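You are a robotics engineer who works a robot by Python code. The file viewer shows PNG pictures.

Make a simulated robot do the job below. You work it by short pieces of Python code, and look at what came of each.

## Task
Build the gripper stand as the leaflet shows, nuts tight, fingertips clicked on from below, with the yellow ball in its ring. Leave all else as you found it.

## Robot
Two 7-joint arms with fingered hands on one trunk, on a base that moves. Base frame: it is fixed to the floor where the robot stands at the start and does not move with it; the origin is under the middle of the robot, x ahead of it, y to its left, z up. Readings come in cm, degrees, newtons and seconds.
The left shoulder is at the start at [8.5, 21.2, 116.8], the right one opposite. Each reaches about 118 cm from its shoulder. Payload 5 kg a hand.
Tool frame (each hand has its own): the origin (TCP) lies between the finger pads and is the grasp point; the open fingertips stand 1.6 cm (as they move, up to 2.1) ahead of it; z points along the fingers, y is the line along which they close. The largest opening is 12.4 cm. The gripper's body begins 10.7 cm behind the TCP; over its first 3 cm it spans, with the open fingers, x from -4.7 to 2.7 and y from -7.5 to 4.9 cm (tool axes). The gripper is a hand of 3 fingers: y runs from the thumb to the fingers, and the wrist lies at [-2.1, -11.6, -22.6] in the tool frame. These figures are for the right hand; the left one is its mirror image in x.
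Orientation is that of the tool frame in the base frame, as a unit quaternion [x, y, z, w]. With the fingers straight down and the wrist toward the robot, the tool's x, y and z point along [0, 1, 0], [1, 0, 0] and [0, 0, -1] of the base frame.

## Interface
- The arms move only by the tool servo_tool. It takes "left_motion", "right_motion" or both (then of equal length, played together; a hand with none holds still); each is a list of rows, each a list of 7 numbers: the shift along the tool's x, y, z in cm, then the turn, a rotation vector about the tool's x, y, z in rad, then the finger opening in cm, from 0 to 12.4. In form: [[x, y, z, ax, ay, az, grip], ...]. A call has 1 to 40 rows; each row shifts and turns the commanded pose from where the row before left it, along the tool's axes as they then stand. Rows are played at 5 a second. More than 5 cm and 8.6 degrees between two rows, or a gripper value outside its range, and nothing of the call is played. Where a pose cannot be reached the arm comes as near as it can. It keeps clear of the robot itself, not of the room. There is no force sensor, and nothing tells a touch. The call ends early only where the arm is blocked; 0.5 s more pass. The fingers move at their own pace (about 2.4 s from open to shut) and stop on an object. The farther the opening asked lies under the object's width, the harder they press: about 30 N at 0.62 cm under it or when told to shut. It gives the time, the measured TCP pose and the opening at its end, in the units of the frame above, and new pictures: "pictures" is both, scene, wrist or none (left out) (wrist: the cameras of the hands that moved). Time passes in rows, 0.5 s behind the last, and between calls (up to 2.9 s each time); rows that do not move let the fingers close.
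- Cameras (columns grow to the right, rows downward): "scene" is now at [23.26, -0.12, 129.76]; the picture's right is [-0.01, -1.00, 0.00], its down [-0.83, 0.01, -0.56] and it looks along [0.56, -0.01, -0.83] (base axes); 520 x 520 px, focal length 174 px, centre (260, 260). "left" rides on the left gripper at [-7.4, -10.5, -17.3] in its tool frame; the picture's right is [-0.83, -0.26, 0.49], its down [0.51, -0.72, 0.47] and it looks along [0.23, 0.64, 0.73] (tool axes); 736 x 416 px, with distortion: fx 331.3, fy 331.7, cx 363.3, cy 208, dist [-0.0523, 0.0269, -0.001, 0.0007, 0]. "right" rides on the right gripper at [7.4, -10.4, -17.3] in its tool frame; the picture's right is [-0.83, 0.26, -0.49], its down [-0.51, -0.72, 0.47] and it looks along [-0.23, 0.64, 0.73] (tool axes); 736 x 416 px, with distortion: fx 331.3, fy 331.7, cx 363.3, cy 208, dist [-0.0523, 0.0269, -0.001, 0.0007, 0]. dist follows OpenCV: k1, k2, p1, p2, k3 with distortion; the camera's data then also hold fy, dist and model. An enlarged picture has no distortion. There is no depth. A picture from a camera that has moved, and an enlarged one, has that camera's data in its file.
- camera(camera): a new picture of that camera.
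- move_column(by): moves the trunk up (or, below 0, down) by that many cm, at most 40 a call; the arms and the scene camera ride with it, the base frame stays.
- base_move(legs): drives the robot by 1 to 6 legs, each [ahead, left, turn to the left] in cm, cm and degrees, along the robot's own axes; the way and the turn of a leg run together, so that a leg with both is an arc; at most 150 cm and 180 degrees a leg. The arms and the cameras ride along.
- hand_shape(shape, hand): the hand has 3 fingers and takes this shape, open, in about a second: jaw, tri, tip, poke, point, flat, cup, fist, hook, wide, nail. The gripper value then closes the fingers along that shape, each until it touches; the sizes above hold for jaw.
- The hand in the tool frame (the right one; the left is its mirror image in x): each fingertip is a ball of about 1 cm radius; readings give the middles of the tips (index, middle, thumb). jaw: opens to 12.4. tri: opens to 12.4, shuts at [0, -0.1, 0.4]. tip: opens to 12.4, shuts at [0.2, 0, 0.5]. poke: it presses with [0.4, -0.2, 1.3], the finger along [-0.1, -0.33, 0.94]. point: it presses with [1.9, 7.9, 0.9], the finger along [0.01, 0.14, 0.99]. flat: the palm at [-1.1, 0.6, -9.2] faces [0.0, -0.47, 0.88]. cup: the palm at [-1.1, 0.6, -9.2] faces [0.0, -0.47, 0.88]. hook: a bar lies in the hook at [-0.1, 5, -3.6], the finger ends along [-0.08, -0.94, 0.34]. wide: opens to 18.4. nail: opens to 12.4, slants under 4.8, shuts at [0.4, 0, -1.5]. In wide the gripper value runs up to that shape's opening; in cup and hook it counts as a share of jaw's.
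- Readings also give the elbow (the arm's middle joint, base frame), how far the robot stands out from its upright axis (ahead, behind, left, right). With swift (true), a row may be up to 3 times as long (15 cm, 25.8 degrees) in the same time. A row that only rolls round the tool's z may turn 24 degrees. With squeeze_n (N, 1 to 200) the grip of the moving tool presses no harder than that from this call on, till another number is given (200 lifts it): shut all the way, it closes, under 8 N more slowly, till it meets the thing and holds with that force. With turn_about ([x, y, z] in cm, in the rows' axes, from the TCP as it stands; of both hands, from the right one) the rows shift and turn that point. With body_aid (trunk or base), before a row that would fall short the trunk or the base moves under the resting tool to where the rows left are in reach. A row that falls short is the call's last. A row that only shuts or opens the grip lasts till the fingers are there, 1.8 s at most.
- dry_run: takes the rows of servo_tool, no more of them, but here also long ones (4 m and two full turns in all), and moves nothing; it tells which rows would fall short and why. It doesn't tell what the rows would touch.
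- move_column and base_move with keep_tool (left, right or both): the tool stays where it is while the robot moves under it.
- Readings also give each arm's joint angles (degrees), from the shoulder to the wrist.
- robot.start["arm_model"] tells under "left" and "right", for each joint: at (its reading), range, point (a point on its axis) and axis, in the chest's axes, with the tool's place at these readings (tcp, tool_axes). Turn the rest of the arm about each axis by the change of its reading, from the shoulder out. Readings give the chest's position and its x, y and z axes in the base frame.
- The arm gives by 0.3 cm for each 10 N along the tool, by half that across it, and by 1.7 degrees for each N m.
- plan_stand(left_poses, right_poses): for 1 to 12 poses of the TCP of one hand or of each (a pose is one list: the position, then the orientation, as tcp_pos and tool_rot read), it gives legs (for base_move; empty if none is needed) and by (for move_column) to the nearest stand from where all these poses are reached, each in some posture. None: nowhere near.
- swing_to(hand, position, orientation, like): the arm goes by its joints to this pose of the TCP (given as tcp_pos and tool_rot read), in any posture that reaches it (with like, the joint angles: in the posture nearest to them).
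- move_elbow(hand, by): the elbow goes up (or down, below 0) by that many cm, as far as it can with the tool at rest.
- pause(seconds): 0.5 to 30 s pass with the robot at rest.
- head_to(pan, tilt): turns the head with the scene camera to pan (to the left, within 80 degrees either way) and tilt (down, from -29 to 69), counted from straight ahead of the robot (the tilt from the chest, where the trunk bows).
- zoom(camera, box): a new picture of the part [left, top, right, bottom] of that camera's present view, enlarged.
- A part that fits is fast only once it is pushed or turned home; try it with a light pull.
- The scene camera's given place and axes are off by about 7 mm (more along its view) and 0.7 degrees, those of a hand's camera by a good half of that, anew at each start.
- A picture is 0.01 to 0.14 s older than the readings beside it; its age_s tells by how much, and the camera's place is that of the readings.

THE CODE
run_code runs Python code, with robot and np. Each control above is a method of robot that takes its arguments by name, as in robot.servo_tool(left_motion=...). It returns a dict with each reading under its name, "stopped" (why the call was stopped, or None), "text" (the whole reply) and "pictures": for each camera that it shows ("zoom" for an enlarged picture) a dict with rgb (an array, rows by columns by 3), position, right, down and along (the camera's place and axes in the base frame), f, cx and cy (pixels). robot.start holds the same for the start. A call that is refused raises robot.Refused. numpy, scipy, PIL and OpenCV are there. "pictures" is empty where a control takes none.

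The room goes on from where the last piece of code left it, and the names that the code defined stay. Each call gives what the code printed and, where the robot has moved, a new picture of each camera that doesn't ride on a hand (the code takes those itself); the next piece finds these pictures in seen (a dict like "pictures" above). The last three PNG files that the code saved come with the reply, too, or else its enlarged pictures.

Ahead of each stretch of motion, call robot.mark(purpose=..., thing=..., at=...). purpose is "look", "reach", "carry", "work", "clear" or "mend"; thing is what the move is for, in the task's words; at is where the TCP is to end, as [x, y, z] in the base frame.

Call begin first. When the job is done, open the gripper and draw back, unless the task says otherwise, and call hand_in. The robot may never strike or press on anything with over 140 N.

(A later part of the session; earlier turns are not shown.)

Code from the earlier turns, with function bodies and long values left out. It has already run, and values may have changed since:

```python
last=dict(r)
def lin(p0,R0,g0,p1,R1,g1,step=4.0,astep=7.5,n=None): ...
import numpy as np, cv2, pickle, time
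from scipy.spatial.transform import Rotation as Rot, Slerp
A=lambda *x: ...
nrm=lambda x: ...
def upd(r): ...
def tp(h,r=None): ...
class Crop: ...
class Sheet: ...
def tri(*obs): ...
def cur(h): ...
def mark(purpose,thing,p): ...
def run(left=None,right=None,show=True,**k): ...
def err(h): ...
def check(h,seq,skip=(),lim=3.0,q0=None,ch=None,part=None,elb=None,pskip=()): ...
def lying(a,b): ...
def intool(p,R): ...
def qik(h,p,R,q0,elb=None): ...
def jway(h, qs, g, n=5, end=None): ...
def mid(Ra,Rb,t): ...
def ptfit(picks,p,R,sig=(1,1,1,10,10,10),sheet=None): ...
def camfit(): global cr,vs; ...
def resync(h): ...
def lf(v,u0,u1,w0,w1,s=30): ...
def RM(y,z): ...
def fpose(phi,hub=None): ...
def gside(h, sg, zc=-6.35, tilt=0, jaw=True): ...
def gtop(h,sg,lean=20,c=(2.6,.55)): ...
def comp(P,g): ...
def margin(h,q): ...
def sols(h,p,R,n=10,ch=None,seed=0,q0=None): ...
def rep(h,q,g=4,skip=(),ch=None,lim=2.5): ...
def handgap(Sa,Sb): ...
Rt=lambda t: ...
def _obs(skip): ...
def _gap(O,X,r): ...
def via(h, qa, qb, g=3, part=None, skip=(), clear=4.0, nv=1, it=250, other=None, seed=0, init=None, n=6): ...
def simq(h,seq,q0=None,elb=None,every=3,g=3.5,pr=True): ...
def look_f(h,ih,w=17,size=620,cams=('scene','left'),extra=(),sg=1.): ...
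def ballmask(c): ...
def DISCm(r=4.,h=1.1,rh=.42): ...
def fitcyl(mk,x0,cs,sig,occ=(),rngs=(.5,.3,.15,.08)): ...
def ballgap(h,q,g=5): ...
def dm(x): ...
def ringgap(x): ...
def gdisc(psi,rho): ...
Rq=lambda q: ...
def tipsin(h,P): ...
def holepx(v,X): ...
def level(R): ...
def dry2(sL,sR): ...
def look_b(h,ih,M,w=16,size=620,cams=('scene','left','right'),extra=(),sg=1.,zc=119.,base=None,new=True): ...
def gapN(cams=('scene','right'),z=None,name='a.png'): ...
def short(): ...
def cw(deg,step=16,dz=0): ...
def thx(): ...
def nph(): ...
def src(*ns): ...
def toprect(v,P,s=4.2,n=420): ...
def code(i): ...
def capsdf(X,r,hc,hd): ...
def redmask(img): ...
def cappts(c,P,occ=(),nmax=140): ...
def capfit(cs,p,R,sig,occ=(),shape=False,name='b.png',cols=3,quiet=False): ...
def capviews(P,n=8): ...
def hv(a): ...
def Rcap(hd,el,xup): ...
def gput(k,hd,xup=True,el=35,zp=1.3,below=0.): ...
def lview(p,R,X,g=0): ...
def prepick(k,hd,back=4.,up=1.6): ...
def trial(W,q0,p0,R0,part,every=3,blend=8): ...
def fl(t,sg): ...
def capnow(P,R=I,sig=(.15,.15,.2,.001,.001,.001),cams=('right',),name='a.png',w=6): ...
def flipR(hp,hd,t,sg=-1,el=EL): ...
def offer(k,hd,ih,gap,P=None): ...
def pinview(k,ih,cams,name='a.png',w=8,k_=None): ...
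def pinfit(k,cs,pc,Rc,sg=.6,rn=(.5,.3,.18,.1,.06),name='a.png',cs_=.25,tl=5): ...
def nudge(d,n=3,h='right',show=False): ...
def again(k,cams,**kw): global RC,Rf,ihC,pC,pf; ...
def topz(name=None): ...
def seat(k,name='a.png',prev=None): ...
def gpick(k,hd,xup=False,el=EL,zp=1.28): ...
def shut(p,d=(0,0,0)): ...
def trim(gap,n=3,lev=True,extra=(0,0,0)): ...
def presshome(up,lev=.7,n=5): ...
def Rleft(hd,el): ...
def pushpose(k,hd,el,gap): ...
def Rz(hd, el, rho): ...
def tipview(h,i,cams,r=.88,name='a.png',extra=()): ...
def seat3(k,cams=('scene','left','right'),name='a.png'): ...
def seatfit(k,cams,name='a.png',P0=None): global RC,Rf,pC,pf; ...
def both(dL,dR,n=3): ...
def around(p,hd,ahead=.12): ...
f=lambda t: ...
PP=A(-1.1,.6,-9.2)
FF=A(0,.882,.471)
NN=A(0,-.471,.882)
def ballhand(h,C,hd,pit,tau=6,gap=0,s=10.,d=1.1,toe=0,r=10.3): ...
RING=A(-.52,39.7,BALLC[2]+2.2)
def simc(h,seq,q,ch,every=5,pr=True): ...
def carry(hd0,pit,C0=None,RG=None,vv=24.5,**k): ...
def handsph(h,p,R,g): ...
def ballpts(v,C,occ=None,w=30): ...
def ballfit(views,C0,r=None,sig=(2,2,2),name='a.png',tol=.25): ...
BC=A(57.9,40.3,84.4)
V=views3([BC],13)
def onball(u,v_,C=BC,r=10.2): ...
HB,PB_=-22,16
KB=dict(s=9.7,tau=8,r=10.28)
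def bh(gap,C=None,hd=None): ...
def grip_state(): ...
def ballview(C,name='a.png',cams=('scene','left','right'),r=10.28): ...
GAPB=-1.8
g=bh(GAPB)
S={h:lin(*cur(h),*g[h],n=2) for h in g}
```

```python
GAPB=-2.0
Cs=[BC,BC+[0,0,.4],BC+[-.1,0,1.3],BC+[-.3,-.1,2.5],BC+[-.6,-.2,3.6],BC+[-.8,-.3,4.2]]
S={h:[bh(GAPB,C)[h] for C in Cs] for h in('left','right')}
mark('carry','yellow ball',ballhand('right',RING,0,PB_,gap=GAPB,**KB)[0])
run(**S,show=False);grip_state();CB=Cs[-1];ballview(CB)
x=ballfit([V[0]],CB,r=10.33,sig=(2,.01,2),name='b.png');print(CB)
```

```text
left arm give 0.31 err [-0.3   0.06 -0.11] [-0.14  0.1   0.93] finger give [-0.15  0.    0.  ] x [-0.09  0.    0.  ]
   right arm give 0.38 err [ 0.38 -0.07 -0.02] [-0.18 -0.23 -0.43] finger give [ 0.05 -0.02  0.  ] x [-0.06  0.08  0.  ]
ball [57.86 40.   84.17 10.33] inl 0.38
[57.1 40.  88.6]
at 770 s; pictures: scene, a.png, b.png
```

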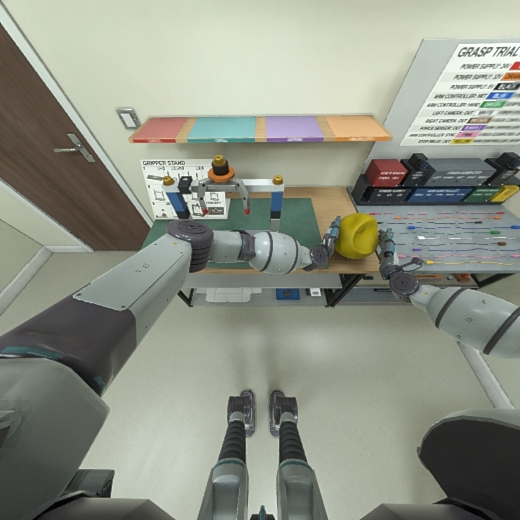

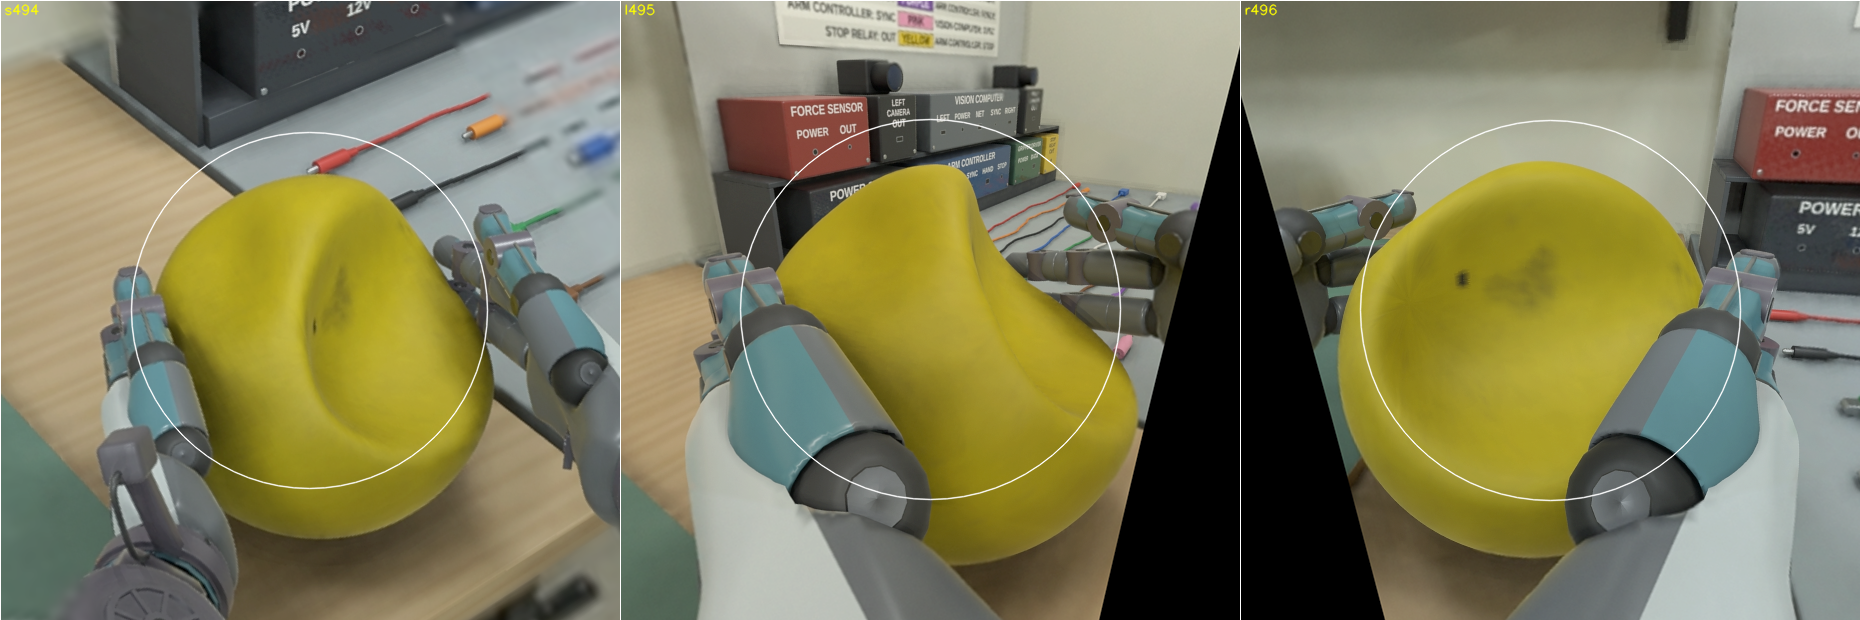

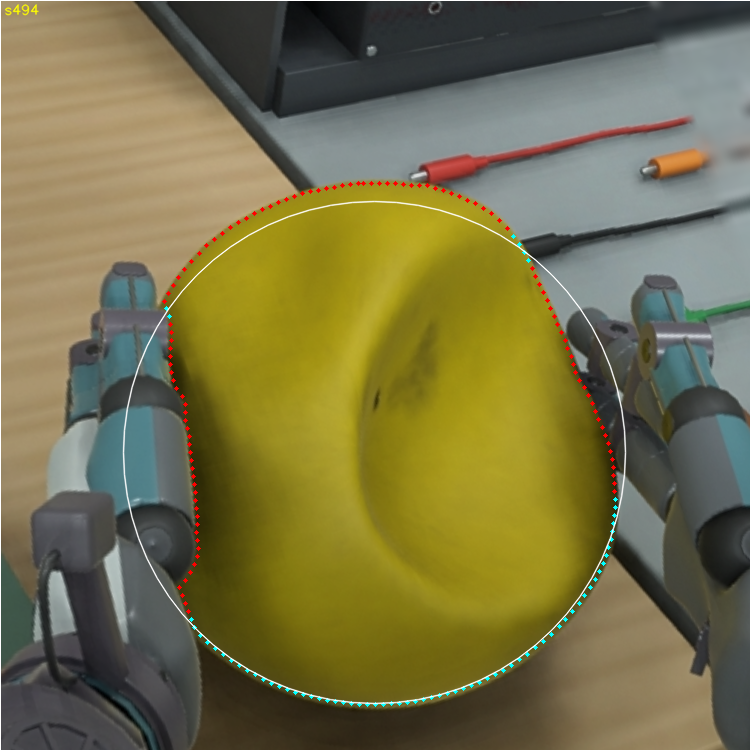

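```python
Vold=[VIEWS[k] for k in('s491','l492','r493')]
ballview(CB+[0,-1.5,-1.5]);Vn=list(V)
def flatocc(v,k=1.15):
    M=[]
    for h in('left','right'):
        p,R=tp(h,v.read)
        for c_,r_,n_ in handsph(h,p,R,12):
            if n_!='camera': M.append((c_,r_*k+.3))
    return M
def ballpts(v,C,occ=None,w=32):
    c=Crop(v,C,w,(750,750),up=(0,0,1));m=ballmask(c);Q=max(cv2.findContours(m,cv2.RETR_EXTERNAL,cv2.CHAIN_APPROX_NONE)[0],key=len)[::8,0]+.5
    o,R=v.pose();D=R.apply(np.c_[c.ton(Q),np.ones(len(Q))]);D/=np.linalg.norm(D,axis=1)[:,None];ok=np.ones(len(Q),bool)
    for c_,r_ in flatocc(v): ok&=~((np.linalg.norm(np.cross(c_-o,D),axis=1)<r_)&(np.linalg.norm(c_-o)<np.linalg.norm(C-o)+2)&(D@(c_-o)>0))
    ok&=cv2.erode((c.img.sum(2)>0).astype(np.uint8),np.ones((15,15),np.uint8))[Q[:,1].astype(int),Q[:,0].astype(int)]>0
    return c,Q[ok],o,D[ok]
x0=ballfit(Vold,BC,name='c.png');x1=ballfit(Vn,CB+[0,-1.5,-1.5],r=x0[3],name='b.png')
```

```text
ball [57.75 39.96 84.84 10.15] inl 0.56
ball [56.53 38.2  86.69 10.15] inl 0.59
at 770 s; pictures: a.png
```

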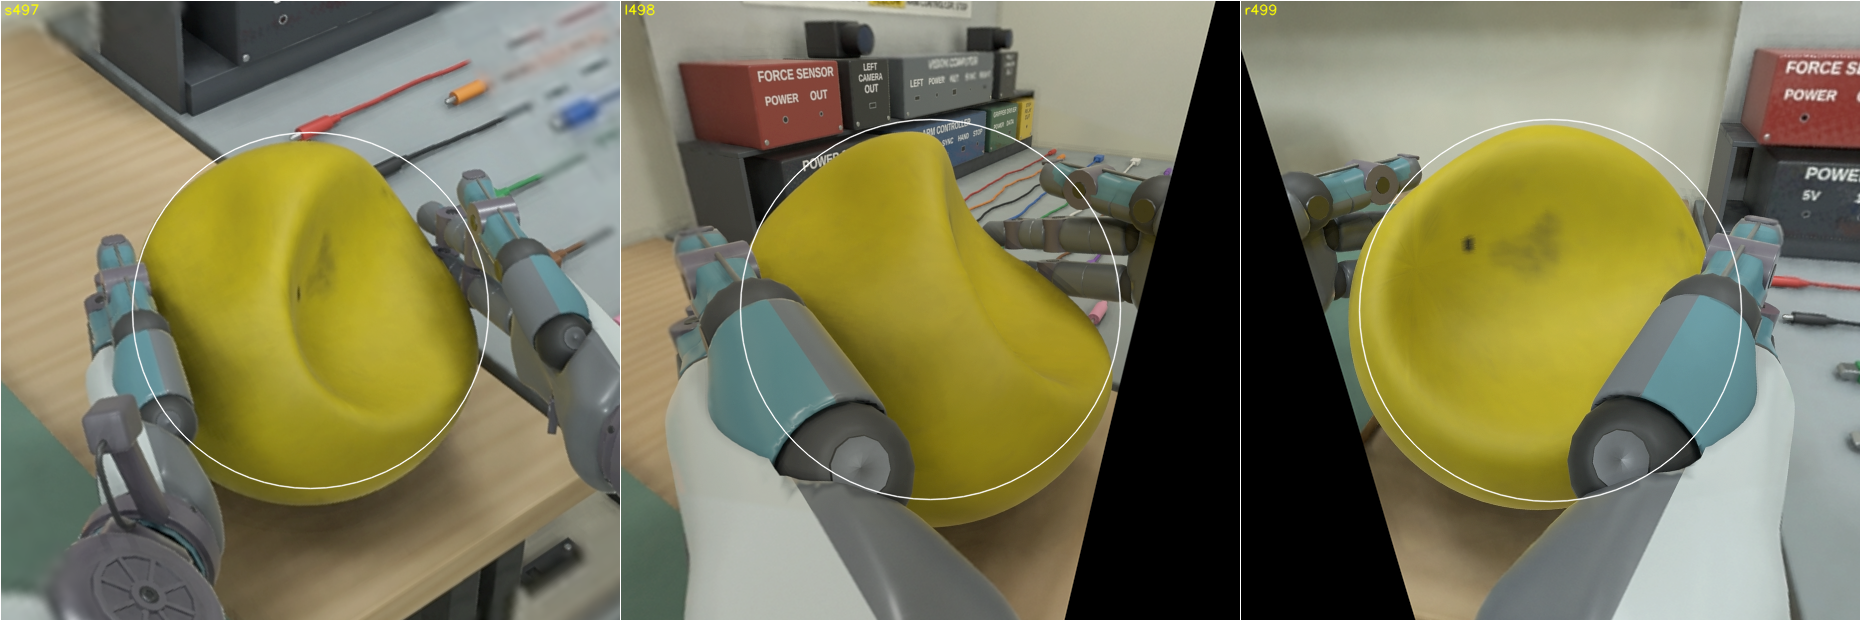

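```python
so=Sheet([Crop(v,A(57,43,88),14,(620,620),gamma=.8,up=(0,0,1)) for v in(Vold[0],Vold[2])]+[Crop(v,A(56,39,89),14,(620,620),gamma=.8,up=(0,0,1)) for v in(Vn[0],Vn[2])],2,'a.png')
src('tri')
```

```text
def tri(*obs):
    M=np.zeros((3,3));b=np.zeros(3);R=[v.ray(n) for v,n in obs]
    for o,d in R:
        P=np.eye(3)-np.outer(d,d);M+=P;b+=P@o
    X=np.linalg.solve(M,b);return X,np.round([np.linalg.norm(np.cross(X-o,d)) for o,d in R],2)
at 770 s; pictures: a.png
```

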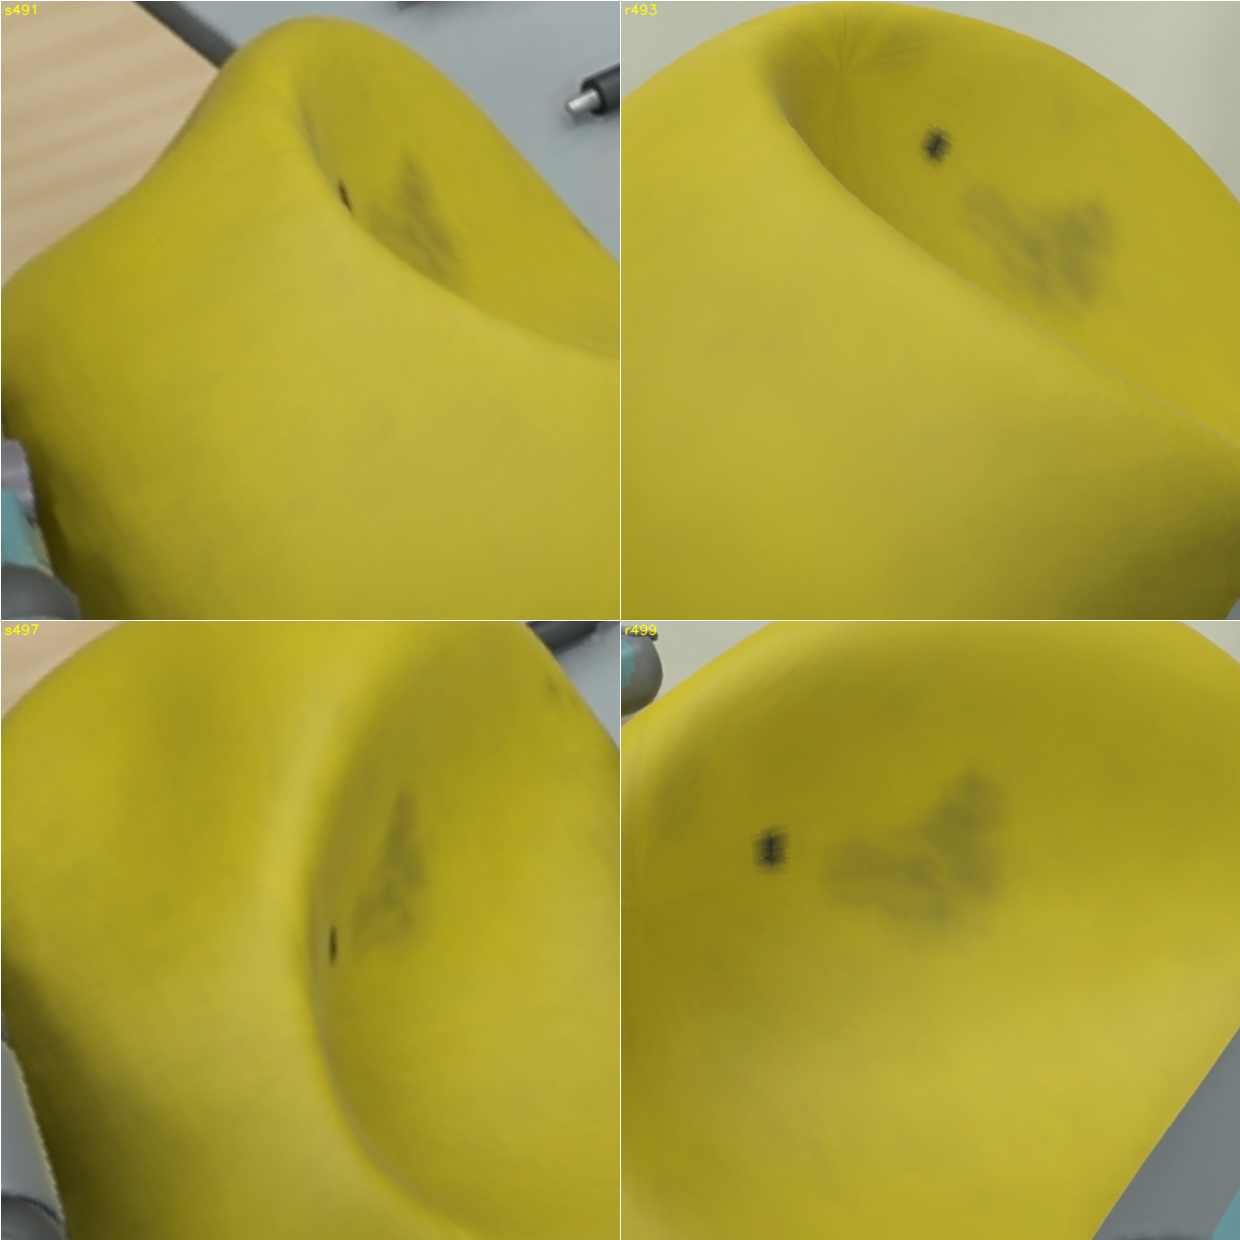

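```python
a0,e=tri(so(344,194),so(935,145));print(a0,e);a1,e=tri(so(333,945),so(770,849));print(a1,e)
b0,e=tri(so(408,160),so(1098,205));print(b0,e);b1,e=tri(so(402,795),so(972,775));print(b1,e)
c0_,c1_=x0[:3],x1[:3]
P0=np.array([a0,b0,c0_]);P1=np.array([a1,b1,c1_]);Rr_,rs=Rot.align_vectors(P1-P1.mean(0),P0-P0.mean(0));rv_=Rr_.as_rotvec();print('turn',np.degrees(np.linalg.norm(rv_)),'axis',nrm(rv_),'res',rs)
# pivot in the hands' frame
sh_=CB-BC;tt=P1.mean(0)-sh_-Rr_.apply(P0.mean(0));Mx=np.eye(3)-Rr_.as_matrix();pv=c0_+np.linalg.lstsq(Mx,tt-Mx@c0_,rcond=1e-3)[0]
print('pivot rel centre: along',(pv-c0_)@hv(-22),'up',(pv-c0_)[2],'slide',tt@nrm(rv_))
for h in('left','right'):
    p,R=tp(h);n=R.apply(NN);ax_=nrm(rv_);X=pv+sh_;X=X+ax_*((p+R.apply(PP)-X)@n)/(ax_@n);l=R.inv().apply(X-p)-PP*[0,1,1];print(h,'pivot on hand: s %.1f x %.1f'%(l@FF,l[0]))
```

```text
[57.23 42.01 91.9 ] [0.1 0.1]
[53.72 35.23 92.31] [0.07 0.07]
[60.52 43.94 90.27] [0.14 0.14]
[57.21 37.28 93.38] [0.03 0.03]
turn 46.90987784660741 axis [ 0.91 -0.41 -0.04] res 0.39197885412609
pivot rel centre: along 2.3522065415515008 up -2.949769227182145 slide 0.3132254959437839
left pivot on hand: s 12.3 x 0.3
right pivot on hand: s 11.7 x -1.5
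at 770 s; pictures: none, as the robot has not moved
```

```python
GAPB=-1.7;fw=hv(HB)
Cs=[CB+fw*a+[0,0,b] for a,b in((.3,-.15),(1.,-.5),(1.85,-.95),(2.8,-1.6),(3.8,-2.35),(4.7,-3.1),(5.3,-3.75),(5.6,-4.1))]
S={h:[bh(GAPB,C)[h] for C in Cs] for h in('left','right')}
for h in S: check(h,S[h],lim=4)
assert dry2(S['left'],S['right'])
mark('mend','yellow ball',S['right'][-1][0]);run(**S,show=False);grip_state();CB=Cs[-1];ballview(CB)
x2=ballfit(V,CB,r=10.15,name='b.png');print(CB)
```

```text
left 8 rows ikerr 0.0 end J [  78.   -3. -105.   58.  -53.  -25. -127.] elb [ -2.  11. 108.] | gaps: table 2.3(ftip@7)
right 8 rows ikerr 0.0 end J [  35.   64.  -51.   90.  -74.  -25. -114.] elb [ 76. -21. 111.] | gaps: table 2.3(ftip@7)
every row is in reach
left fingertips at the last pose, as now bent (base frame): [[72.3, 12.6, 84.4], [72.9, 12.7, 80.8], [68.1, 11.0, 89.1]]
right fingertips at the last pose, as now bent (base frame): [[82.6, -3.3, 84.2], [82.7, -2.6, 81.1], [79.2, -6.4, 89.1]]
   left arm give 0.16 err [-0.12  0.15  0.03] [0.28 0.08 0.36] finger give [-0.06 -0.03  0.  ] x [-0.11 -0.05  0.  ]
   right arm give 0.14 err [ 0.12 -0.11  0.06] [ 0.11 -0.15 -0.13] finger give [0.05 0.07 0.  ] x [-0.06 -0.05  0.  ]
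ball [58.78 43.91 84.91 10.15] inl 0.60
[59.2  45.19 84.5 ]
at 772 s; pictures: scene, a.png
```

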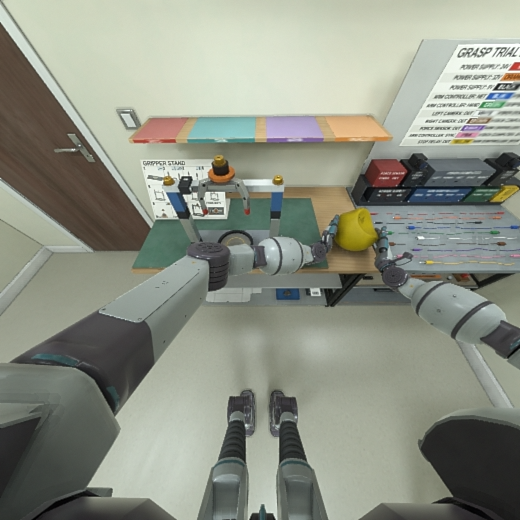

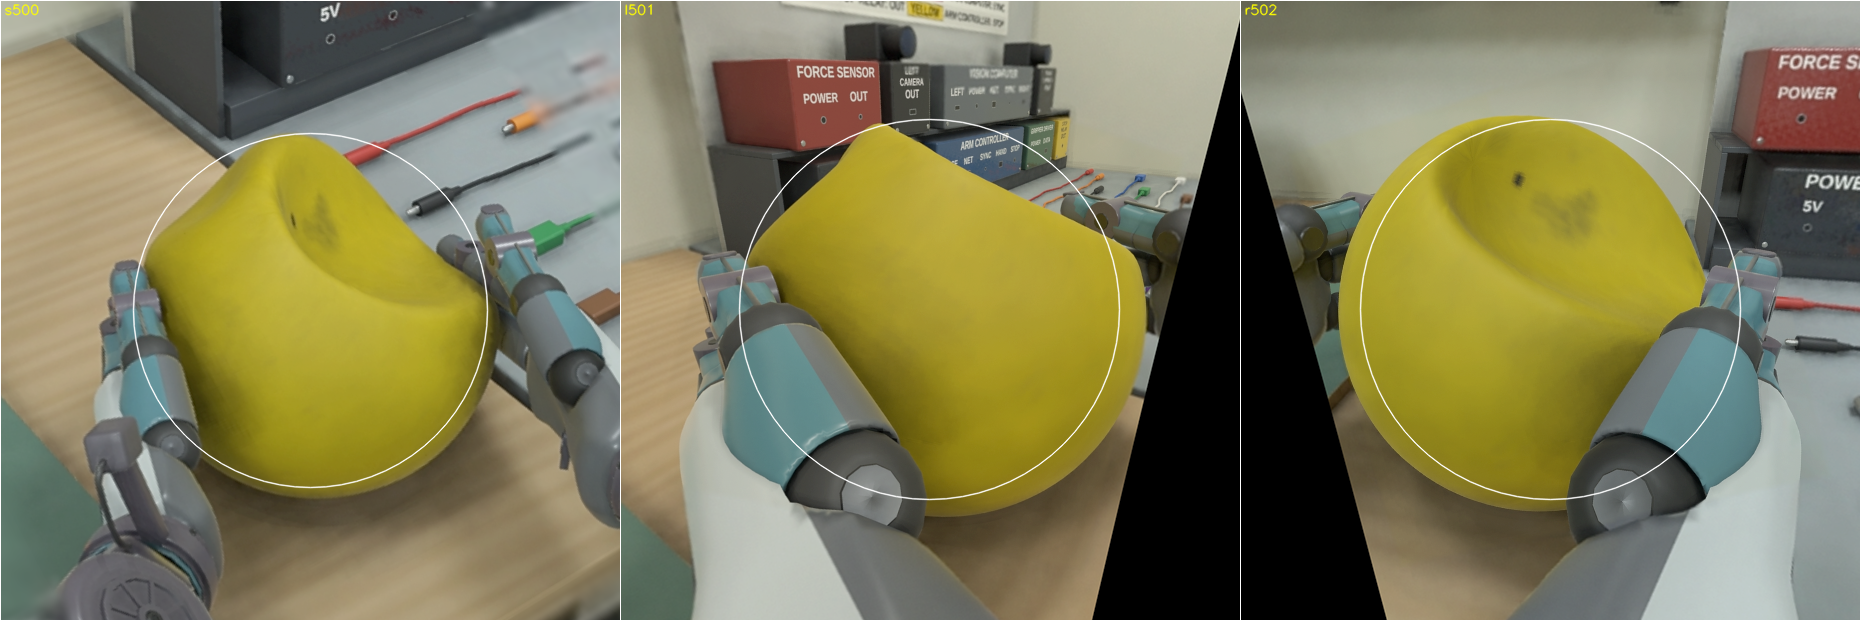

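```python
def valve(vs,X0):
    obs=[];cs=[]
    for v in vs:
        c=Crop(v,X0,9,(450,450),up=(0,0,1));g=cv2.GaussianBlur(c.img[...,:2].astype(np.float32).mean(2),(0,0),2.5);d=g/cv2.GaussianBlur(g,(0,0),14)
        m=cv2.erode(cv2.morphologyEx(ballmask(c),cv2.MORPH_CLOSE,np.ones((45,45),np.uint8)),np.ones((25,25),np.uint8));d[m==0]=9
        i,j=np.unravel_index(d.argmin(),d.shape);obs.append((v,c.ton(A(j+.5,i+.5))));cv2.circle(c.show,(int(j),int(i)),14,(255,0,0),1);cs.append(c)
    X,e=tri(*obs);Sheet(cs,3,'c.png');return X,e
a2,e=valve([V[0],V[2]],x2[:3]+[-1,0,7]);print(a2,e,'rel now',(a2-x2[:3]).round(2),'rel start',(a0-x0[:3]).round(2),'rel tipped',(a1-x1[:3]).round(2))
ang=lambda d:np.degrees(np.arctan2(-(d@fw),d[2]));print([round(float(ang(d))) for d in(a0-x0[:3],a1-x1[:3],a2-x2[:3])])
```

```text
[57.64 44.53 91.99] [0.13 0.13] rel now [-1.14  0.62  7.08] rel start [-0.52  2.05  7.06] rel tipped [-2.81 -2.97  5.62]
[-14, 34, -1]
at 772 s; pictures: c.png
```

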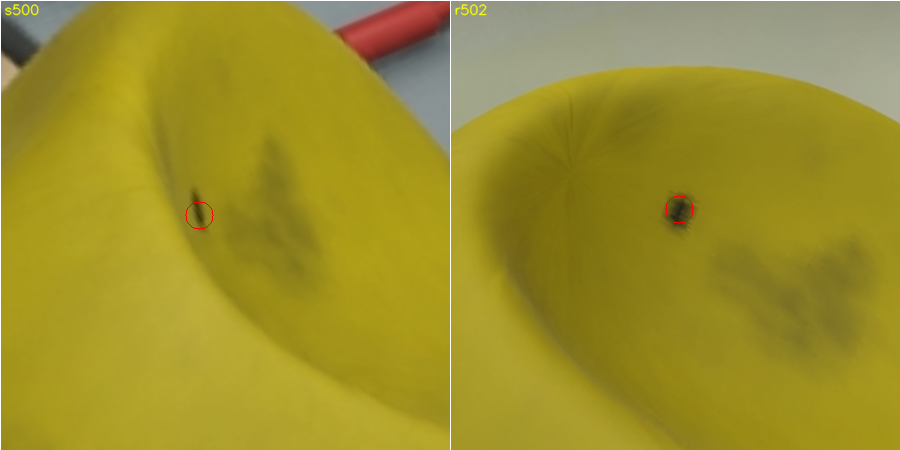

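```python
KB=dict(s=9.0,tau=3,r=10.28)
Cn=A(59.4,45.4,84.6)
S={}
for h in('left','right'):
    c=cur(h);n=c[1].apply(NN);e=ballhand(h,Cn+[0,0,.4],HB,PB_,gap=1.6,**KB)
    S[h]=[(c[0]-n*.5,c[1],12.4),(c[0]-n*1.3,c[1],12.4)]+lin(c[0]-n*1.3,c[1],12.4,*e,11.,n=3)
mark('mend','yellow ball',S['right'][-1][0]);run(**S,squeeze_n=40,show=False)
def fn(h): 
    t=np.array(last[h+'_fingertips'])-PP*[0,1,1];return np.c_[t@FF,t@NN,t[:,0]].round(2).tolist()
for h in S: print(h,last[h+'_width'],fn(h))
ballview(Cn);x3=ballfit(V,Cn,r=10.15,name='b.png');a3,e=valve([V[0],V[2]],x3[:3]+[-.5,2,7]);print((a3-x3[:3]).round(2),ang(a3-x3[:3]))
```

```text
left 0.0 [[12.88, 0.16, -1.61], [14.19, 0.16, 1.56], [7.15, -0.04, -5.14]]
right 0.02 [[12.84, 0.14, 1.57], [14.2, 0.21, -1.47], [7.1, -0.02, 5.16]]
ball [59.27 45.6  84.61 10.15] inl 0.64
[-0.66  1.95  6.93] -12.707445089776439
at 774 s; pictures: scene, a.png, c.png
```

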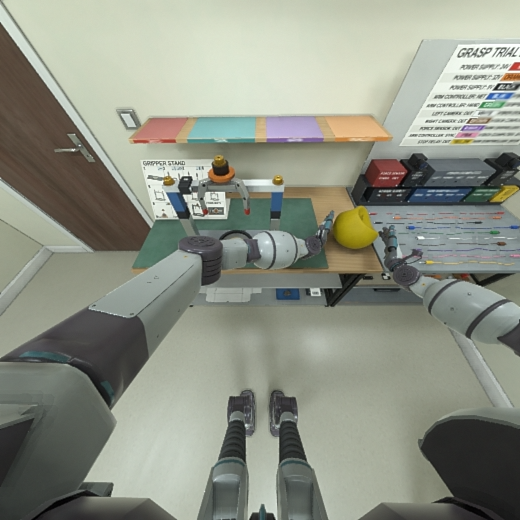

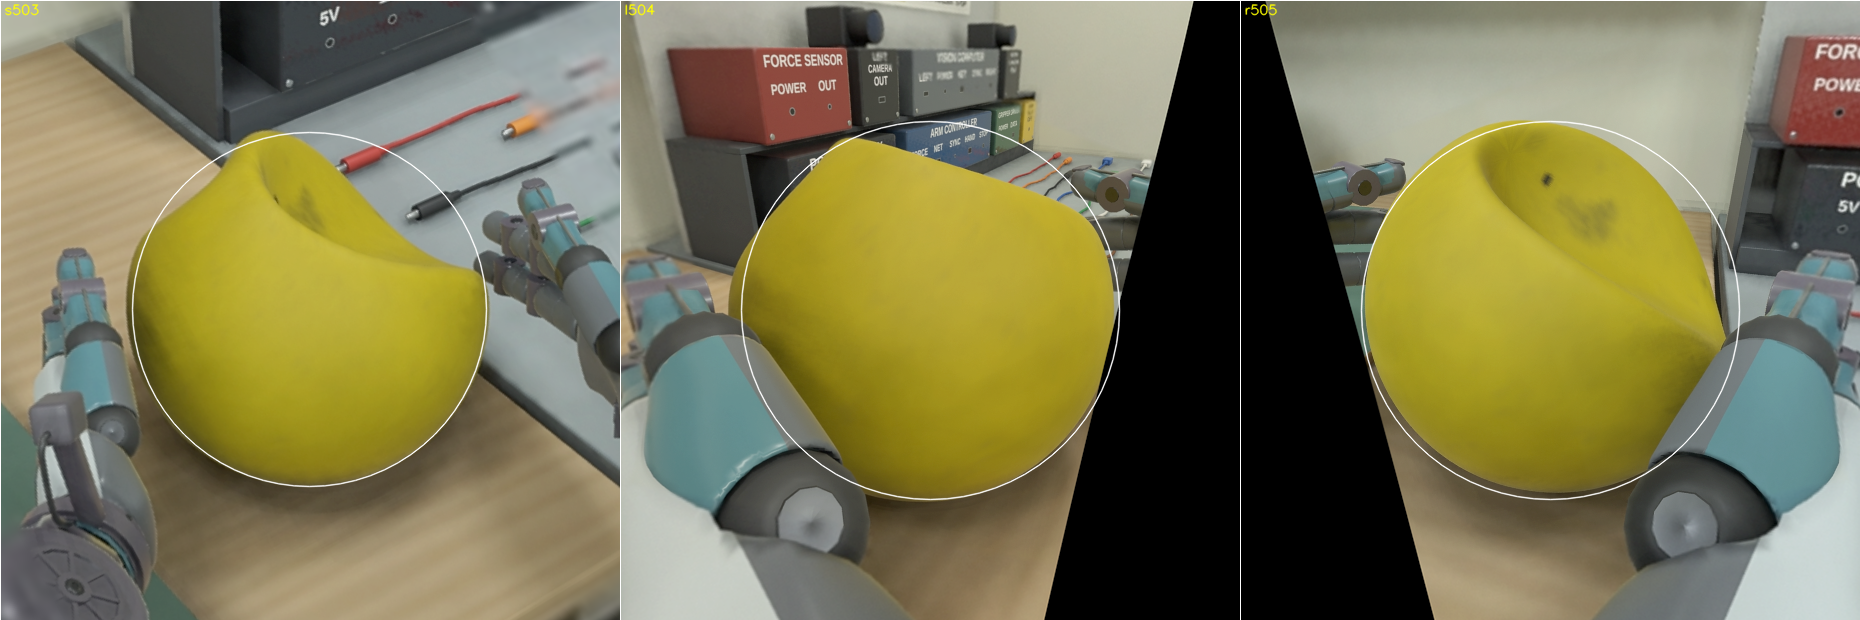

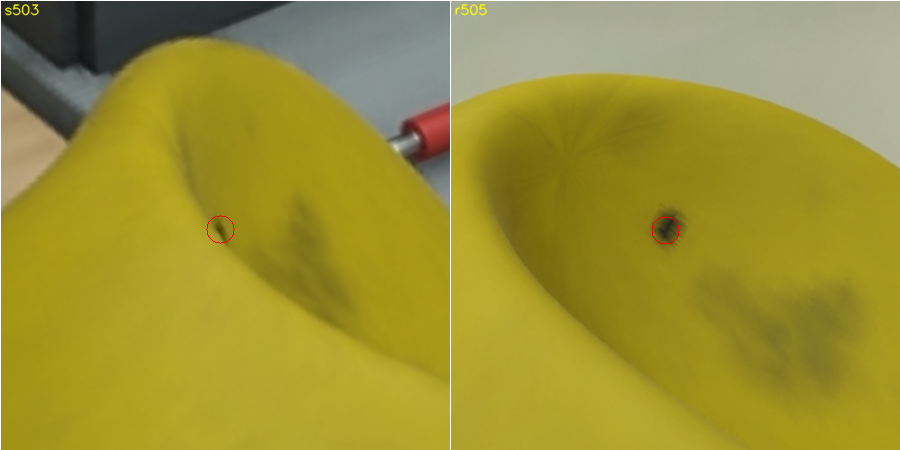

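```python
BC=A(59.27,45.6,84.6)
ballview(BC,r=10.15)
for h in('left','right'): print(h,cur(h)[0].round(2),fn(h))
s=robot.camera(camera='scene')['pictures']['scene']
from PIL import Image
Image.fromarray(s['rgb']).resize((1040,1040),Image.LANCZOS).save('b.png')
```

```text
left [53.24 42.61 86.52] [[12.88, 0.16, -1.61], [14.19, 0.16, 1.56], [7.15, -0.04, -5.14]]
right [61.89 39.11 86.52] [[12.84, 0.14, 1.57], [14.2, 0.21, -1.47], [7.1, -0.02, 5.16]]
at 774 s; pictures: a.png, b.png
```

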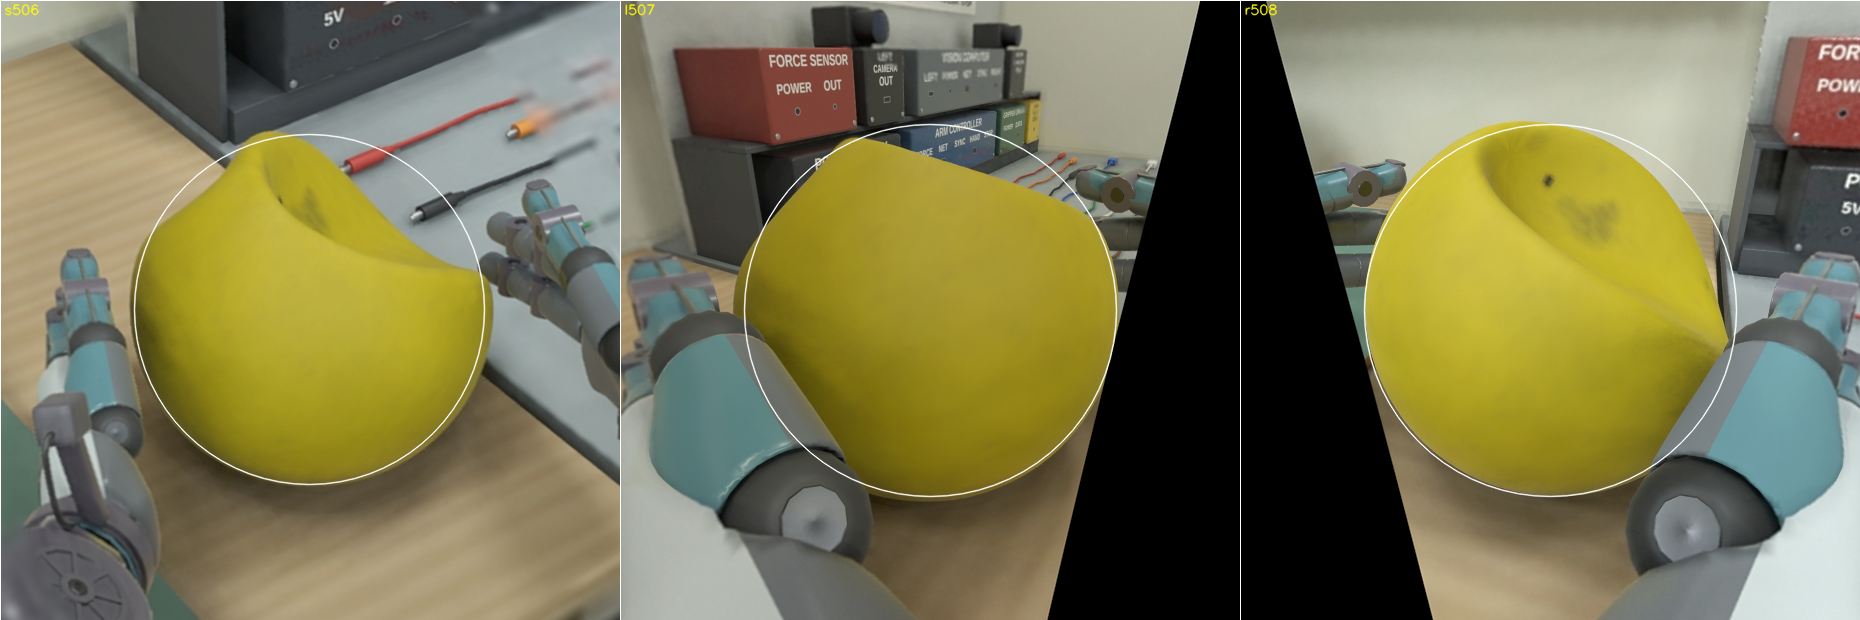

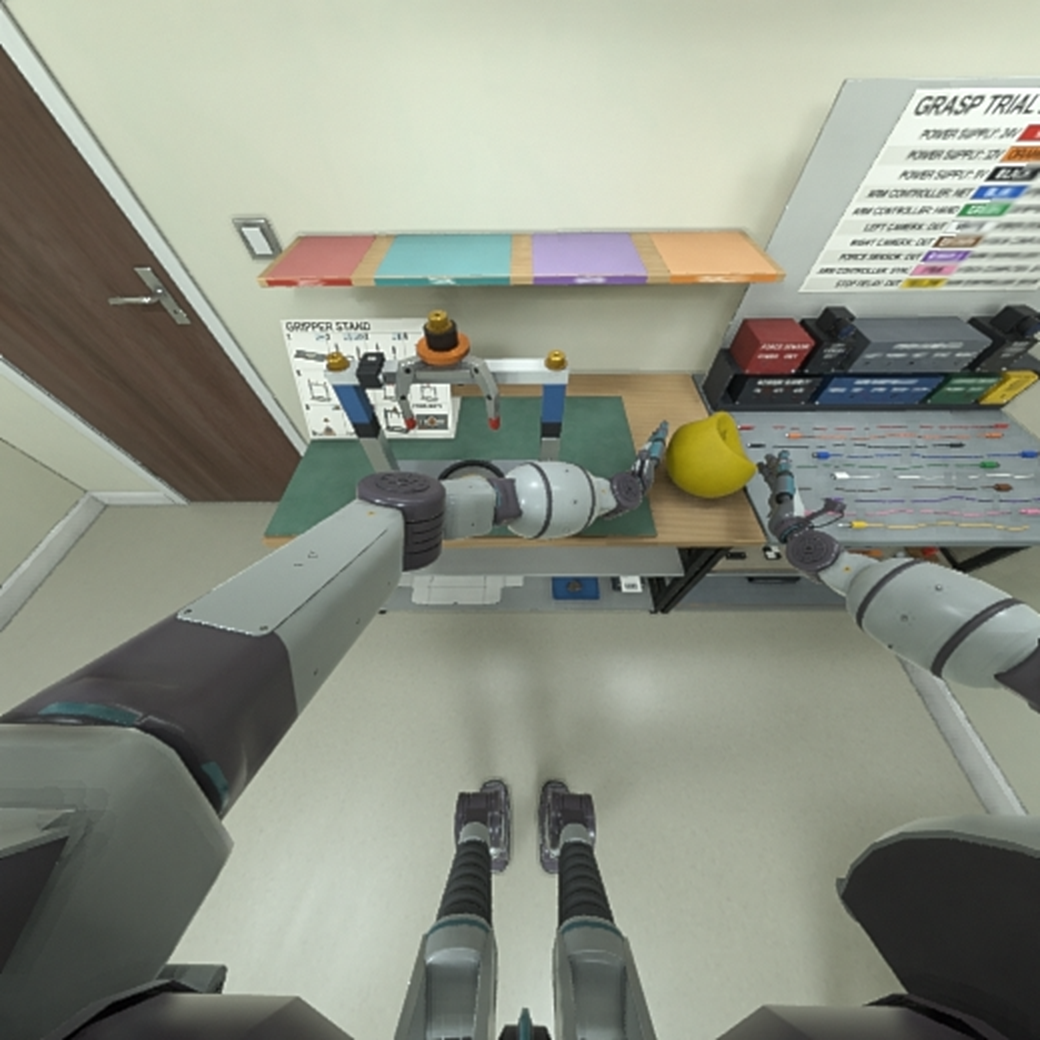

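```python
mark('mend','yellow ball',cur('right')[0])
for h in('left','right'):
    upd(robot.hand_shape(shape='cup',hand=h));GRIP[h]=12.4
    print(h,last[h+'_shape'],last[h+'_width'],fn(h),*err(h))
print(CMD if len(str(CMD))<600 else type(CMD))
print(cur('left'),cur('right'))
ballview(BC,r=10.15)
```

```text
left cup 6.0 [[12.96, -0.38, -2.52], [14.3, -0.36, 1.4], [6.42, 1.93, -6.37]] [0.09 0.03 0.06] [ 0.07 -0.04  0.32]
right cup 5.92 [[12.98, -0.48, 2.51], [14.42, -0.07, -1.43], [6.36, 2.11, 6.61]] [-0.02 -0.18  0.05] [ 0.08 -0.14  0.16]
{'left': (array([53.24, 42.61, 86.52]), Rotation.from_matrix(array([[-0.06, -0.11,  0.99],
                            [-0.27,  0.96,  0.09],
                            [-0.96, -0.27, -0.08]]))), 'right': (array([61.89, 39.11, 86.52]), Rotation.from_matrix(array([[ 0.15,  0.74, -0.65],
                            [ 0.24,  0.61,  0.75],
                            [ 0.96, -0.27, -0.08]])))}
(array([53.24, 42.61, 86.52]), Rotation.from_matrix(array([[-0.06, -0.11,  0.99],
                            [-0.27,  0.96,  0.09],
                            [-0.96, -0.27, -0.08]])), 12.4) (array([61.89, 39.11, 86.52]), Rotation.from_matrix(array([[ 0.15,  0.74, -0.65],
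                            [ 0.24,  0.61,  0.75],
                            [ 0.96, -0.27, -0.08]])), 12.4)
at 776 s; pictures: scene, a.png
```

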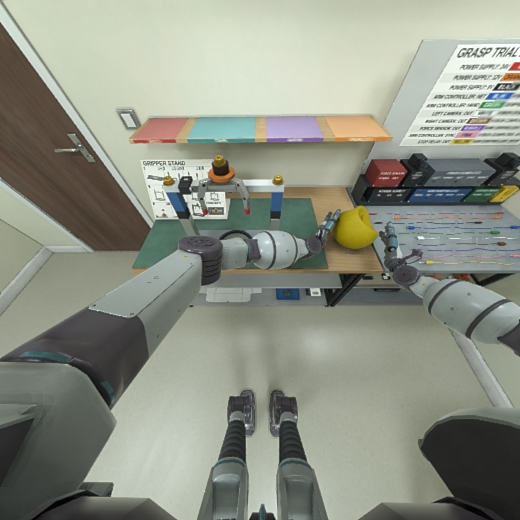

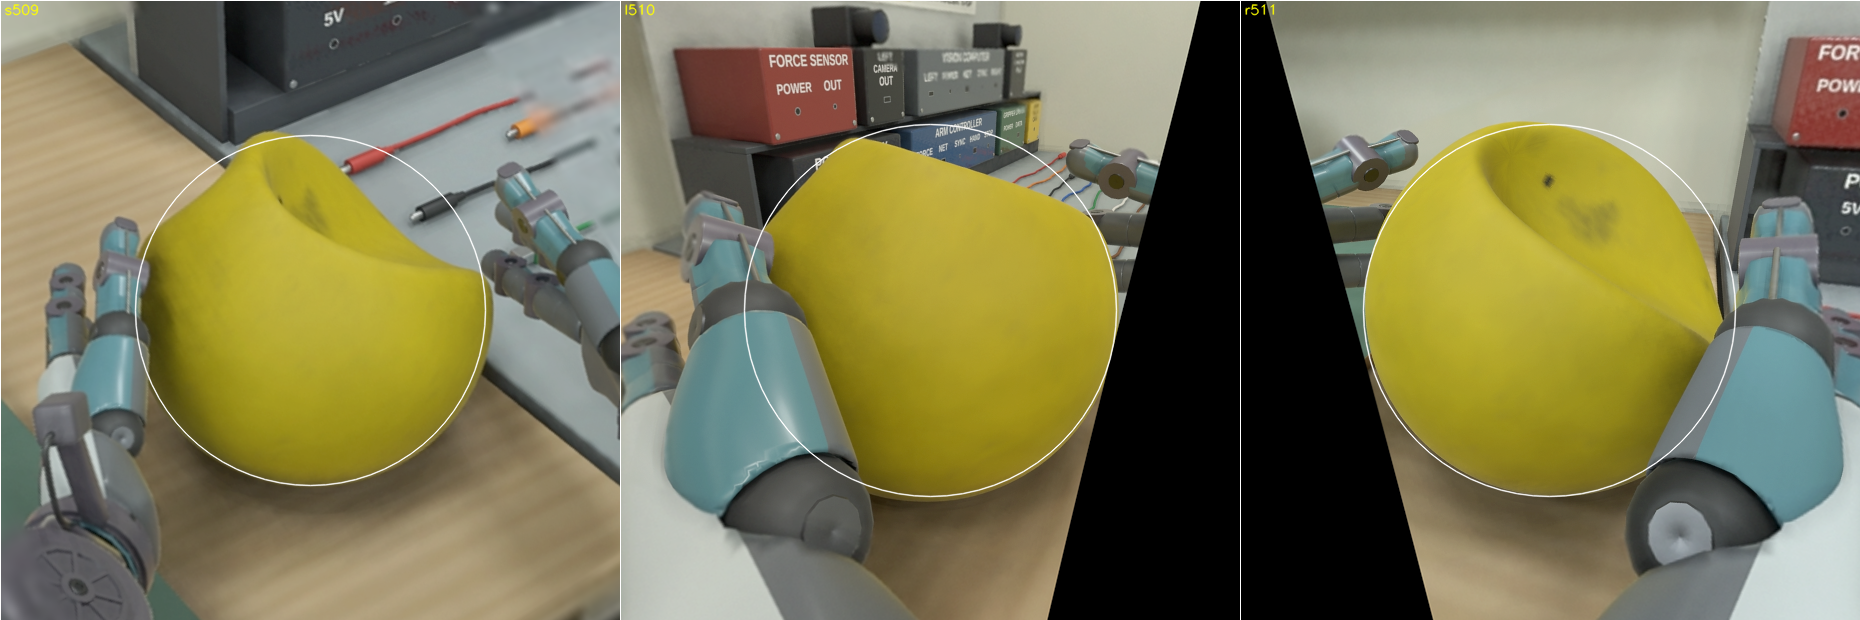

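```python
def tipsT(h,pose=None):
    p,R=pose or tp(h);return p+R.apply(np.array(last[h+'_fingertips']))
def relb(P,C=None,hd=None):
    C=BC if C is None else C;hd=HB if hd is None else hd
    d=np.atleast_2d(P)-C;return np.c_[d@hv(hd),d@hv(hd-90),d[:,2]]
for h in('left','right'):
    t=relb(tipsT(h));print(h,'fw,right,up',t.round(2).tolist(),'dist',np.linalg.norm(t,axis=1).round(2))
    p,R=tp(h)
    for s_ in(0,3,6,9,12):
        q=relb(p+R.apply(PP*[0,1,1]+FF*s_));print('   s',s_,q.round(2),np.linalg.norm(q).round(2))
x=ballfit(V,BC,r=None)
print(last['text'])
```

```text
left fw,right,up [[4.48, -13.28, 1.42], [4.68, -12.98, -2.68], [-0.96, -10.76, 7.47]] dist [14.08 14.05 13.13]
   s 0 [[ -8.68 -12.82   2.59]] 15.7
   s 3 [[ -5.8  -12.79   1.77]] 14.16
   s 6 [[ -2.91 -12.77   0.95]] 13.13
   s 9 [[ -0.03 -12.74   0.13]] 12.74
   s 12 [[  2.86 -12.71  -0.69]] 13.05
right fw,right,up [[4.33, 13.75, 1.43], [4.64, 13.13, -2.73], [-0.92, 11.46, 7.3]] dist [14.48 14.19 13.62]
   s 0 [[-8.84 13.36  2.58]] 16.23
   s 3 [[-5.96 13.31  1.77]] 14.69
   s 6 [[-3.07 13.26  0.95]] 13.64
   s 9 [[-0.19 13.21  0.13]] 13.21
   s 12 [[ 2.7  13.16 -0.69]] 13.45
ball [58.53 44.87 84.94  9.63] inl 0.42
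clock: 775.9
left_tcp_pos: [68.15, 4.1, 86.59]
left_tool_rot: [0.092, 0.73, -0.261, 0.625]
left_width: 6.0
left_shape: cup
left_fingertips: [[-2.5, 12.25, -3.48], [1.4, 13.38, -2.78], [-6.69, 4.88, -4.24]]
left_joint angles: [76.7, -0.5, -99.5, 59.8, -46.8, -20.7, -141.5]
left_elbow: [2.9, 10.95, 107.64]
right_tcp_pos: [73.0, -3.85, 86.57]
right_tool_rot: [0.562, 0.476, 0.382, -0.559]
right_width: 5.92
right_shape: cup
right_fingertips: [[2.51, 12.28, -3.51], [-1.43, 13.36, -2.47], [6.61, 5.22, -4.34]]
right_joint angles: [29.7, 65.2, -43.5, 89.3, -73.3, -19.4, -119.4]
right_elbow: [49.49, -62.93, 111.59]
trunk travel left (down, up): [-51.2, 5.2]
robot x, y, heading: [-8.75, -35.46, 54.9]
stands out: [90.9, 26.0, 27.8, 72.0]
chest position: [-7.83, -33.69, 133.18]
chest axes: [[0.5505, 0.7779, -0.3032], [-0.8163, 0.5777, 0.0], [0.1751, 0.2475, 0.9529]]
head pan, tilt: [0.1, 56.0]
at 776 s; pictures: none, as the robot has not moved
```

```python
KC=dict(s=10.0,tau=7,r=10.28)
C1=BC+[0.15,-0.1,-0.3]
tg={h:ballhand(h,C1,HB,PB_,gap=0.9,**KC) for h in('left','right')}
for h in tg:
    t=relb(tipsT(h,tg[h]));print(h,t.round(2).tolist(),np.linalg.norm(t,axis=1).round(2), (tg[h][0]-cur(h)[0]).round(2))
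F1={h:fn(h) for h in tg}
mark('reach','yellow ball',tg['right'][0])
run(left=lin(*cur('left'),*tg['left'],11.2,n=4),right=lin(*cur('right'),*tg['right'],11.2,n=4),squeeze_n=10,show=False)
for h in tg:
    t=relb(tipsT(h));print(h,last[h+'_width'],fn(h),'was',F1[h]);print('   ',t.round(2).tolist(),np.linalg.norm(t,axis=1).round(2),*err(h))
ballview(BC,r=10.15)
```

```text
left [[3.6, -12.69, 0.06], [3.81, -12.1, -4.01], [-1.85, -10.63, 6.27]] [13.19 13.3  12.47] [ 0.18 -1.01 -0.68]
right [[3.62, 13.08, 0.06], [3.93, 12.16, -4.04], [-1.63, 11.21, 6.09]] [13.57 13.41 12.86] [-0.87 -0.58 -0.68]
left 5.57 [[12.73, 0.75, -2.47], [14.05, 0.8, 1.3], [6.51, 1.99, -6.18]] was [[12.97, -0.44, -2.5], [14.3, -0.36, 1.4], [6.11, 2.36, -6.69]]
    [[3.53, -11.47, 0.38], [3.77, -10.94, -3.57], [-1.44, -10.87, 5.76]] [12.01 12.11 12.39] [0.12 0.15 0.13] [0.04 0.01 0.15]
right 4.9 [[12.77, 0.02, 2.53], [14.21, -0.04, -1.46], [6.08, 2.34, 6.63]] was [[12.98, -0.48, 2.51], [14.42, -0.07, -1.43], [6.36, 2.11, 6.61]]
    [[3.39, 12.59, 0.2], [3.69, 12.13, -4.01], [-1.92, 10.96, 6.21]] [13.04 13.3  12.75] [-0.03 -0.   -0.01] [ 0.   -0.07 -0.1 ]
at 777 s; pictures: scene, a.png
```

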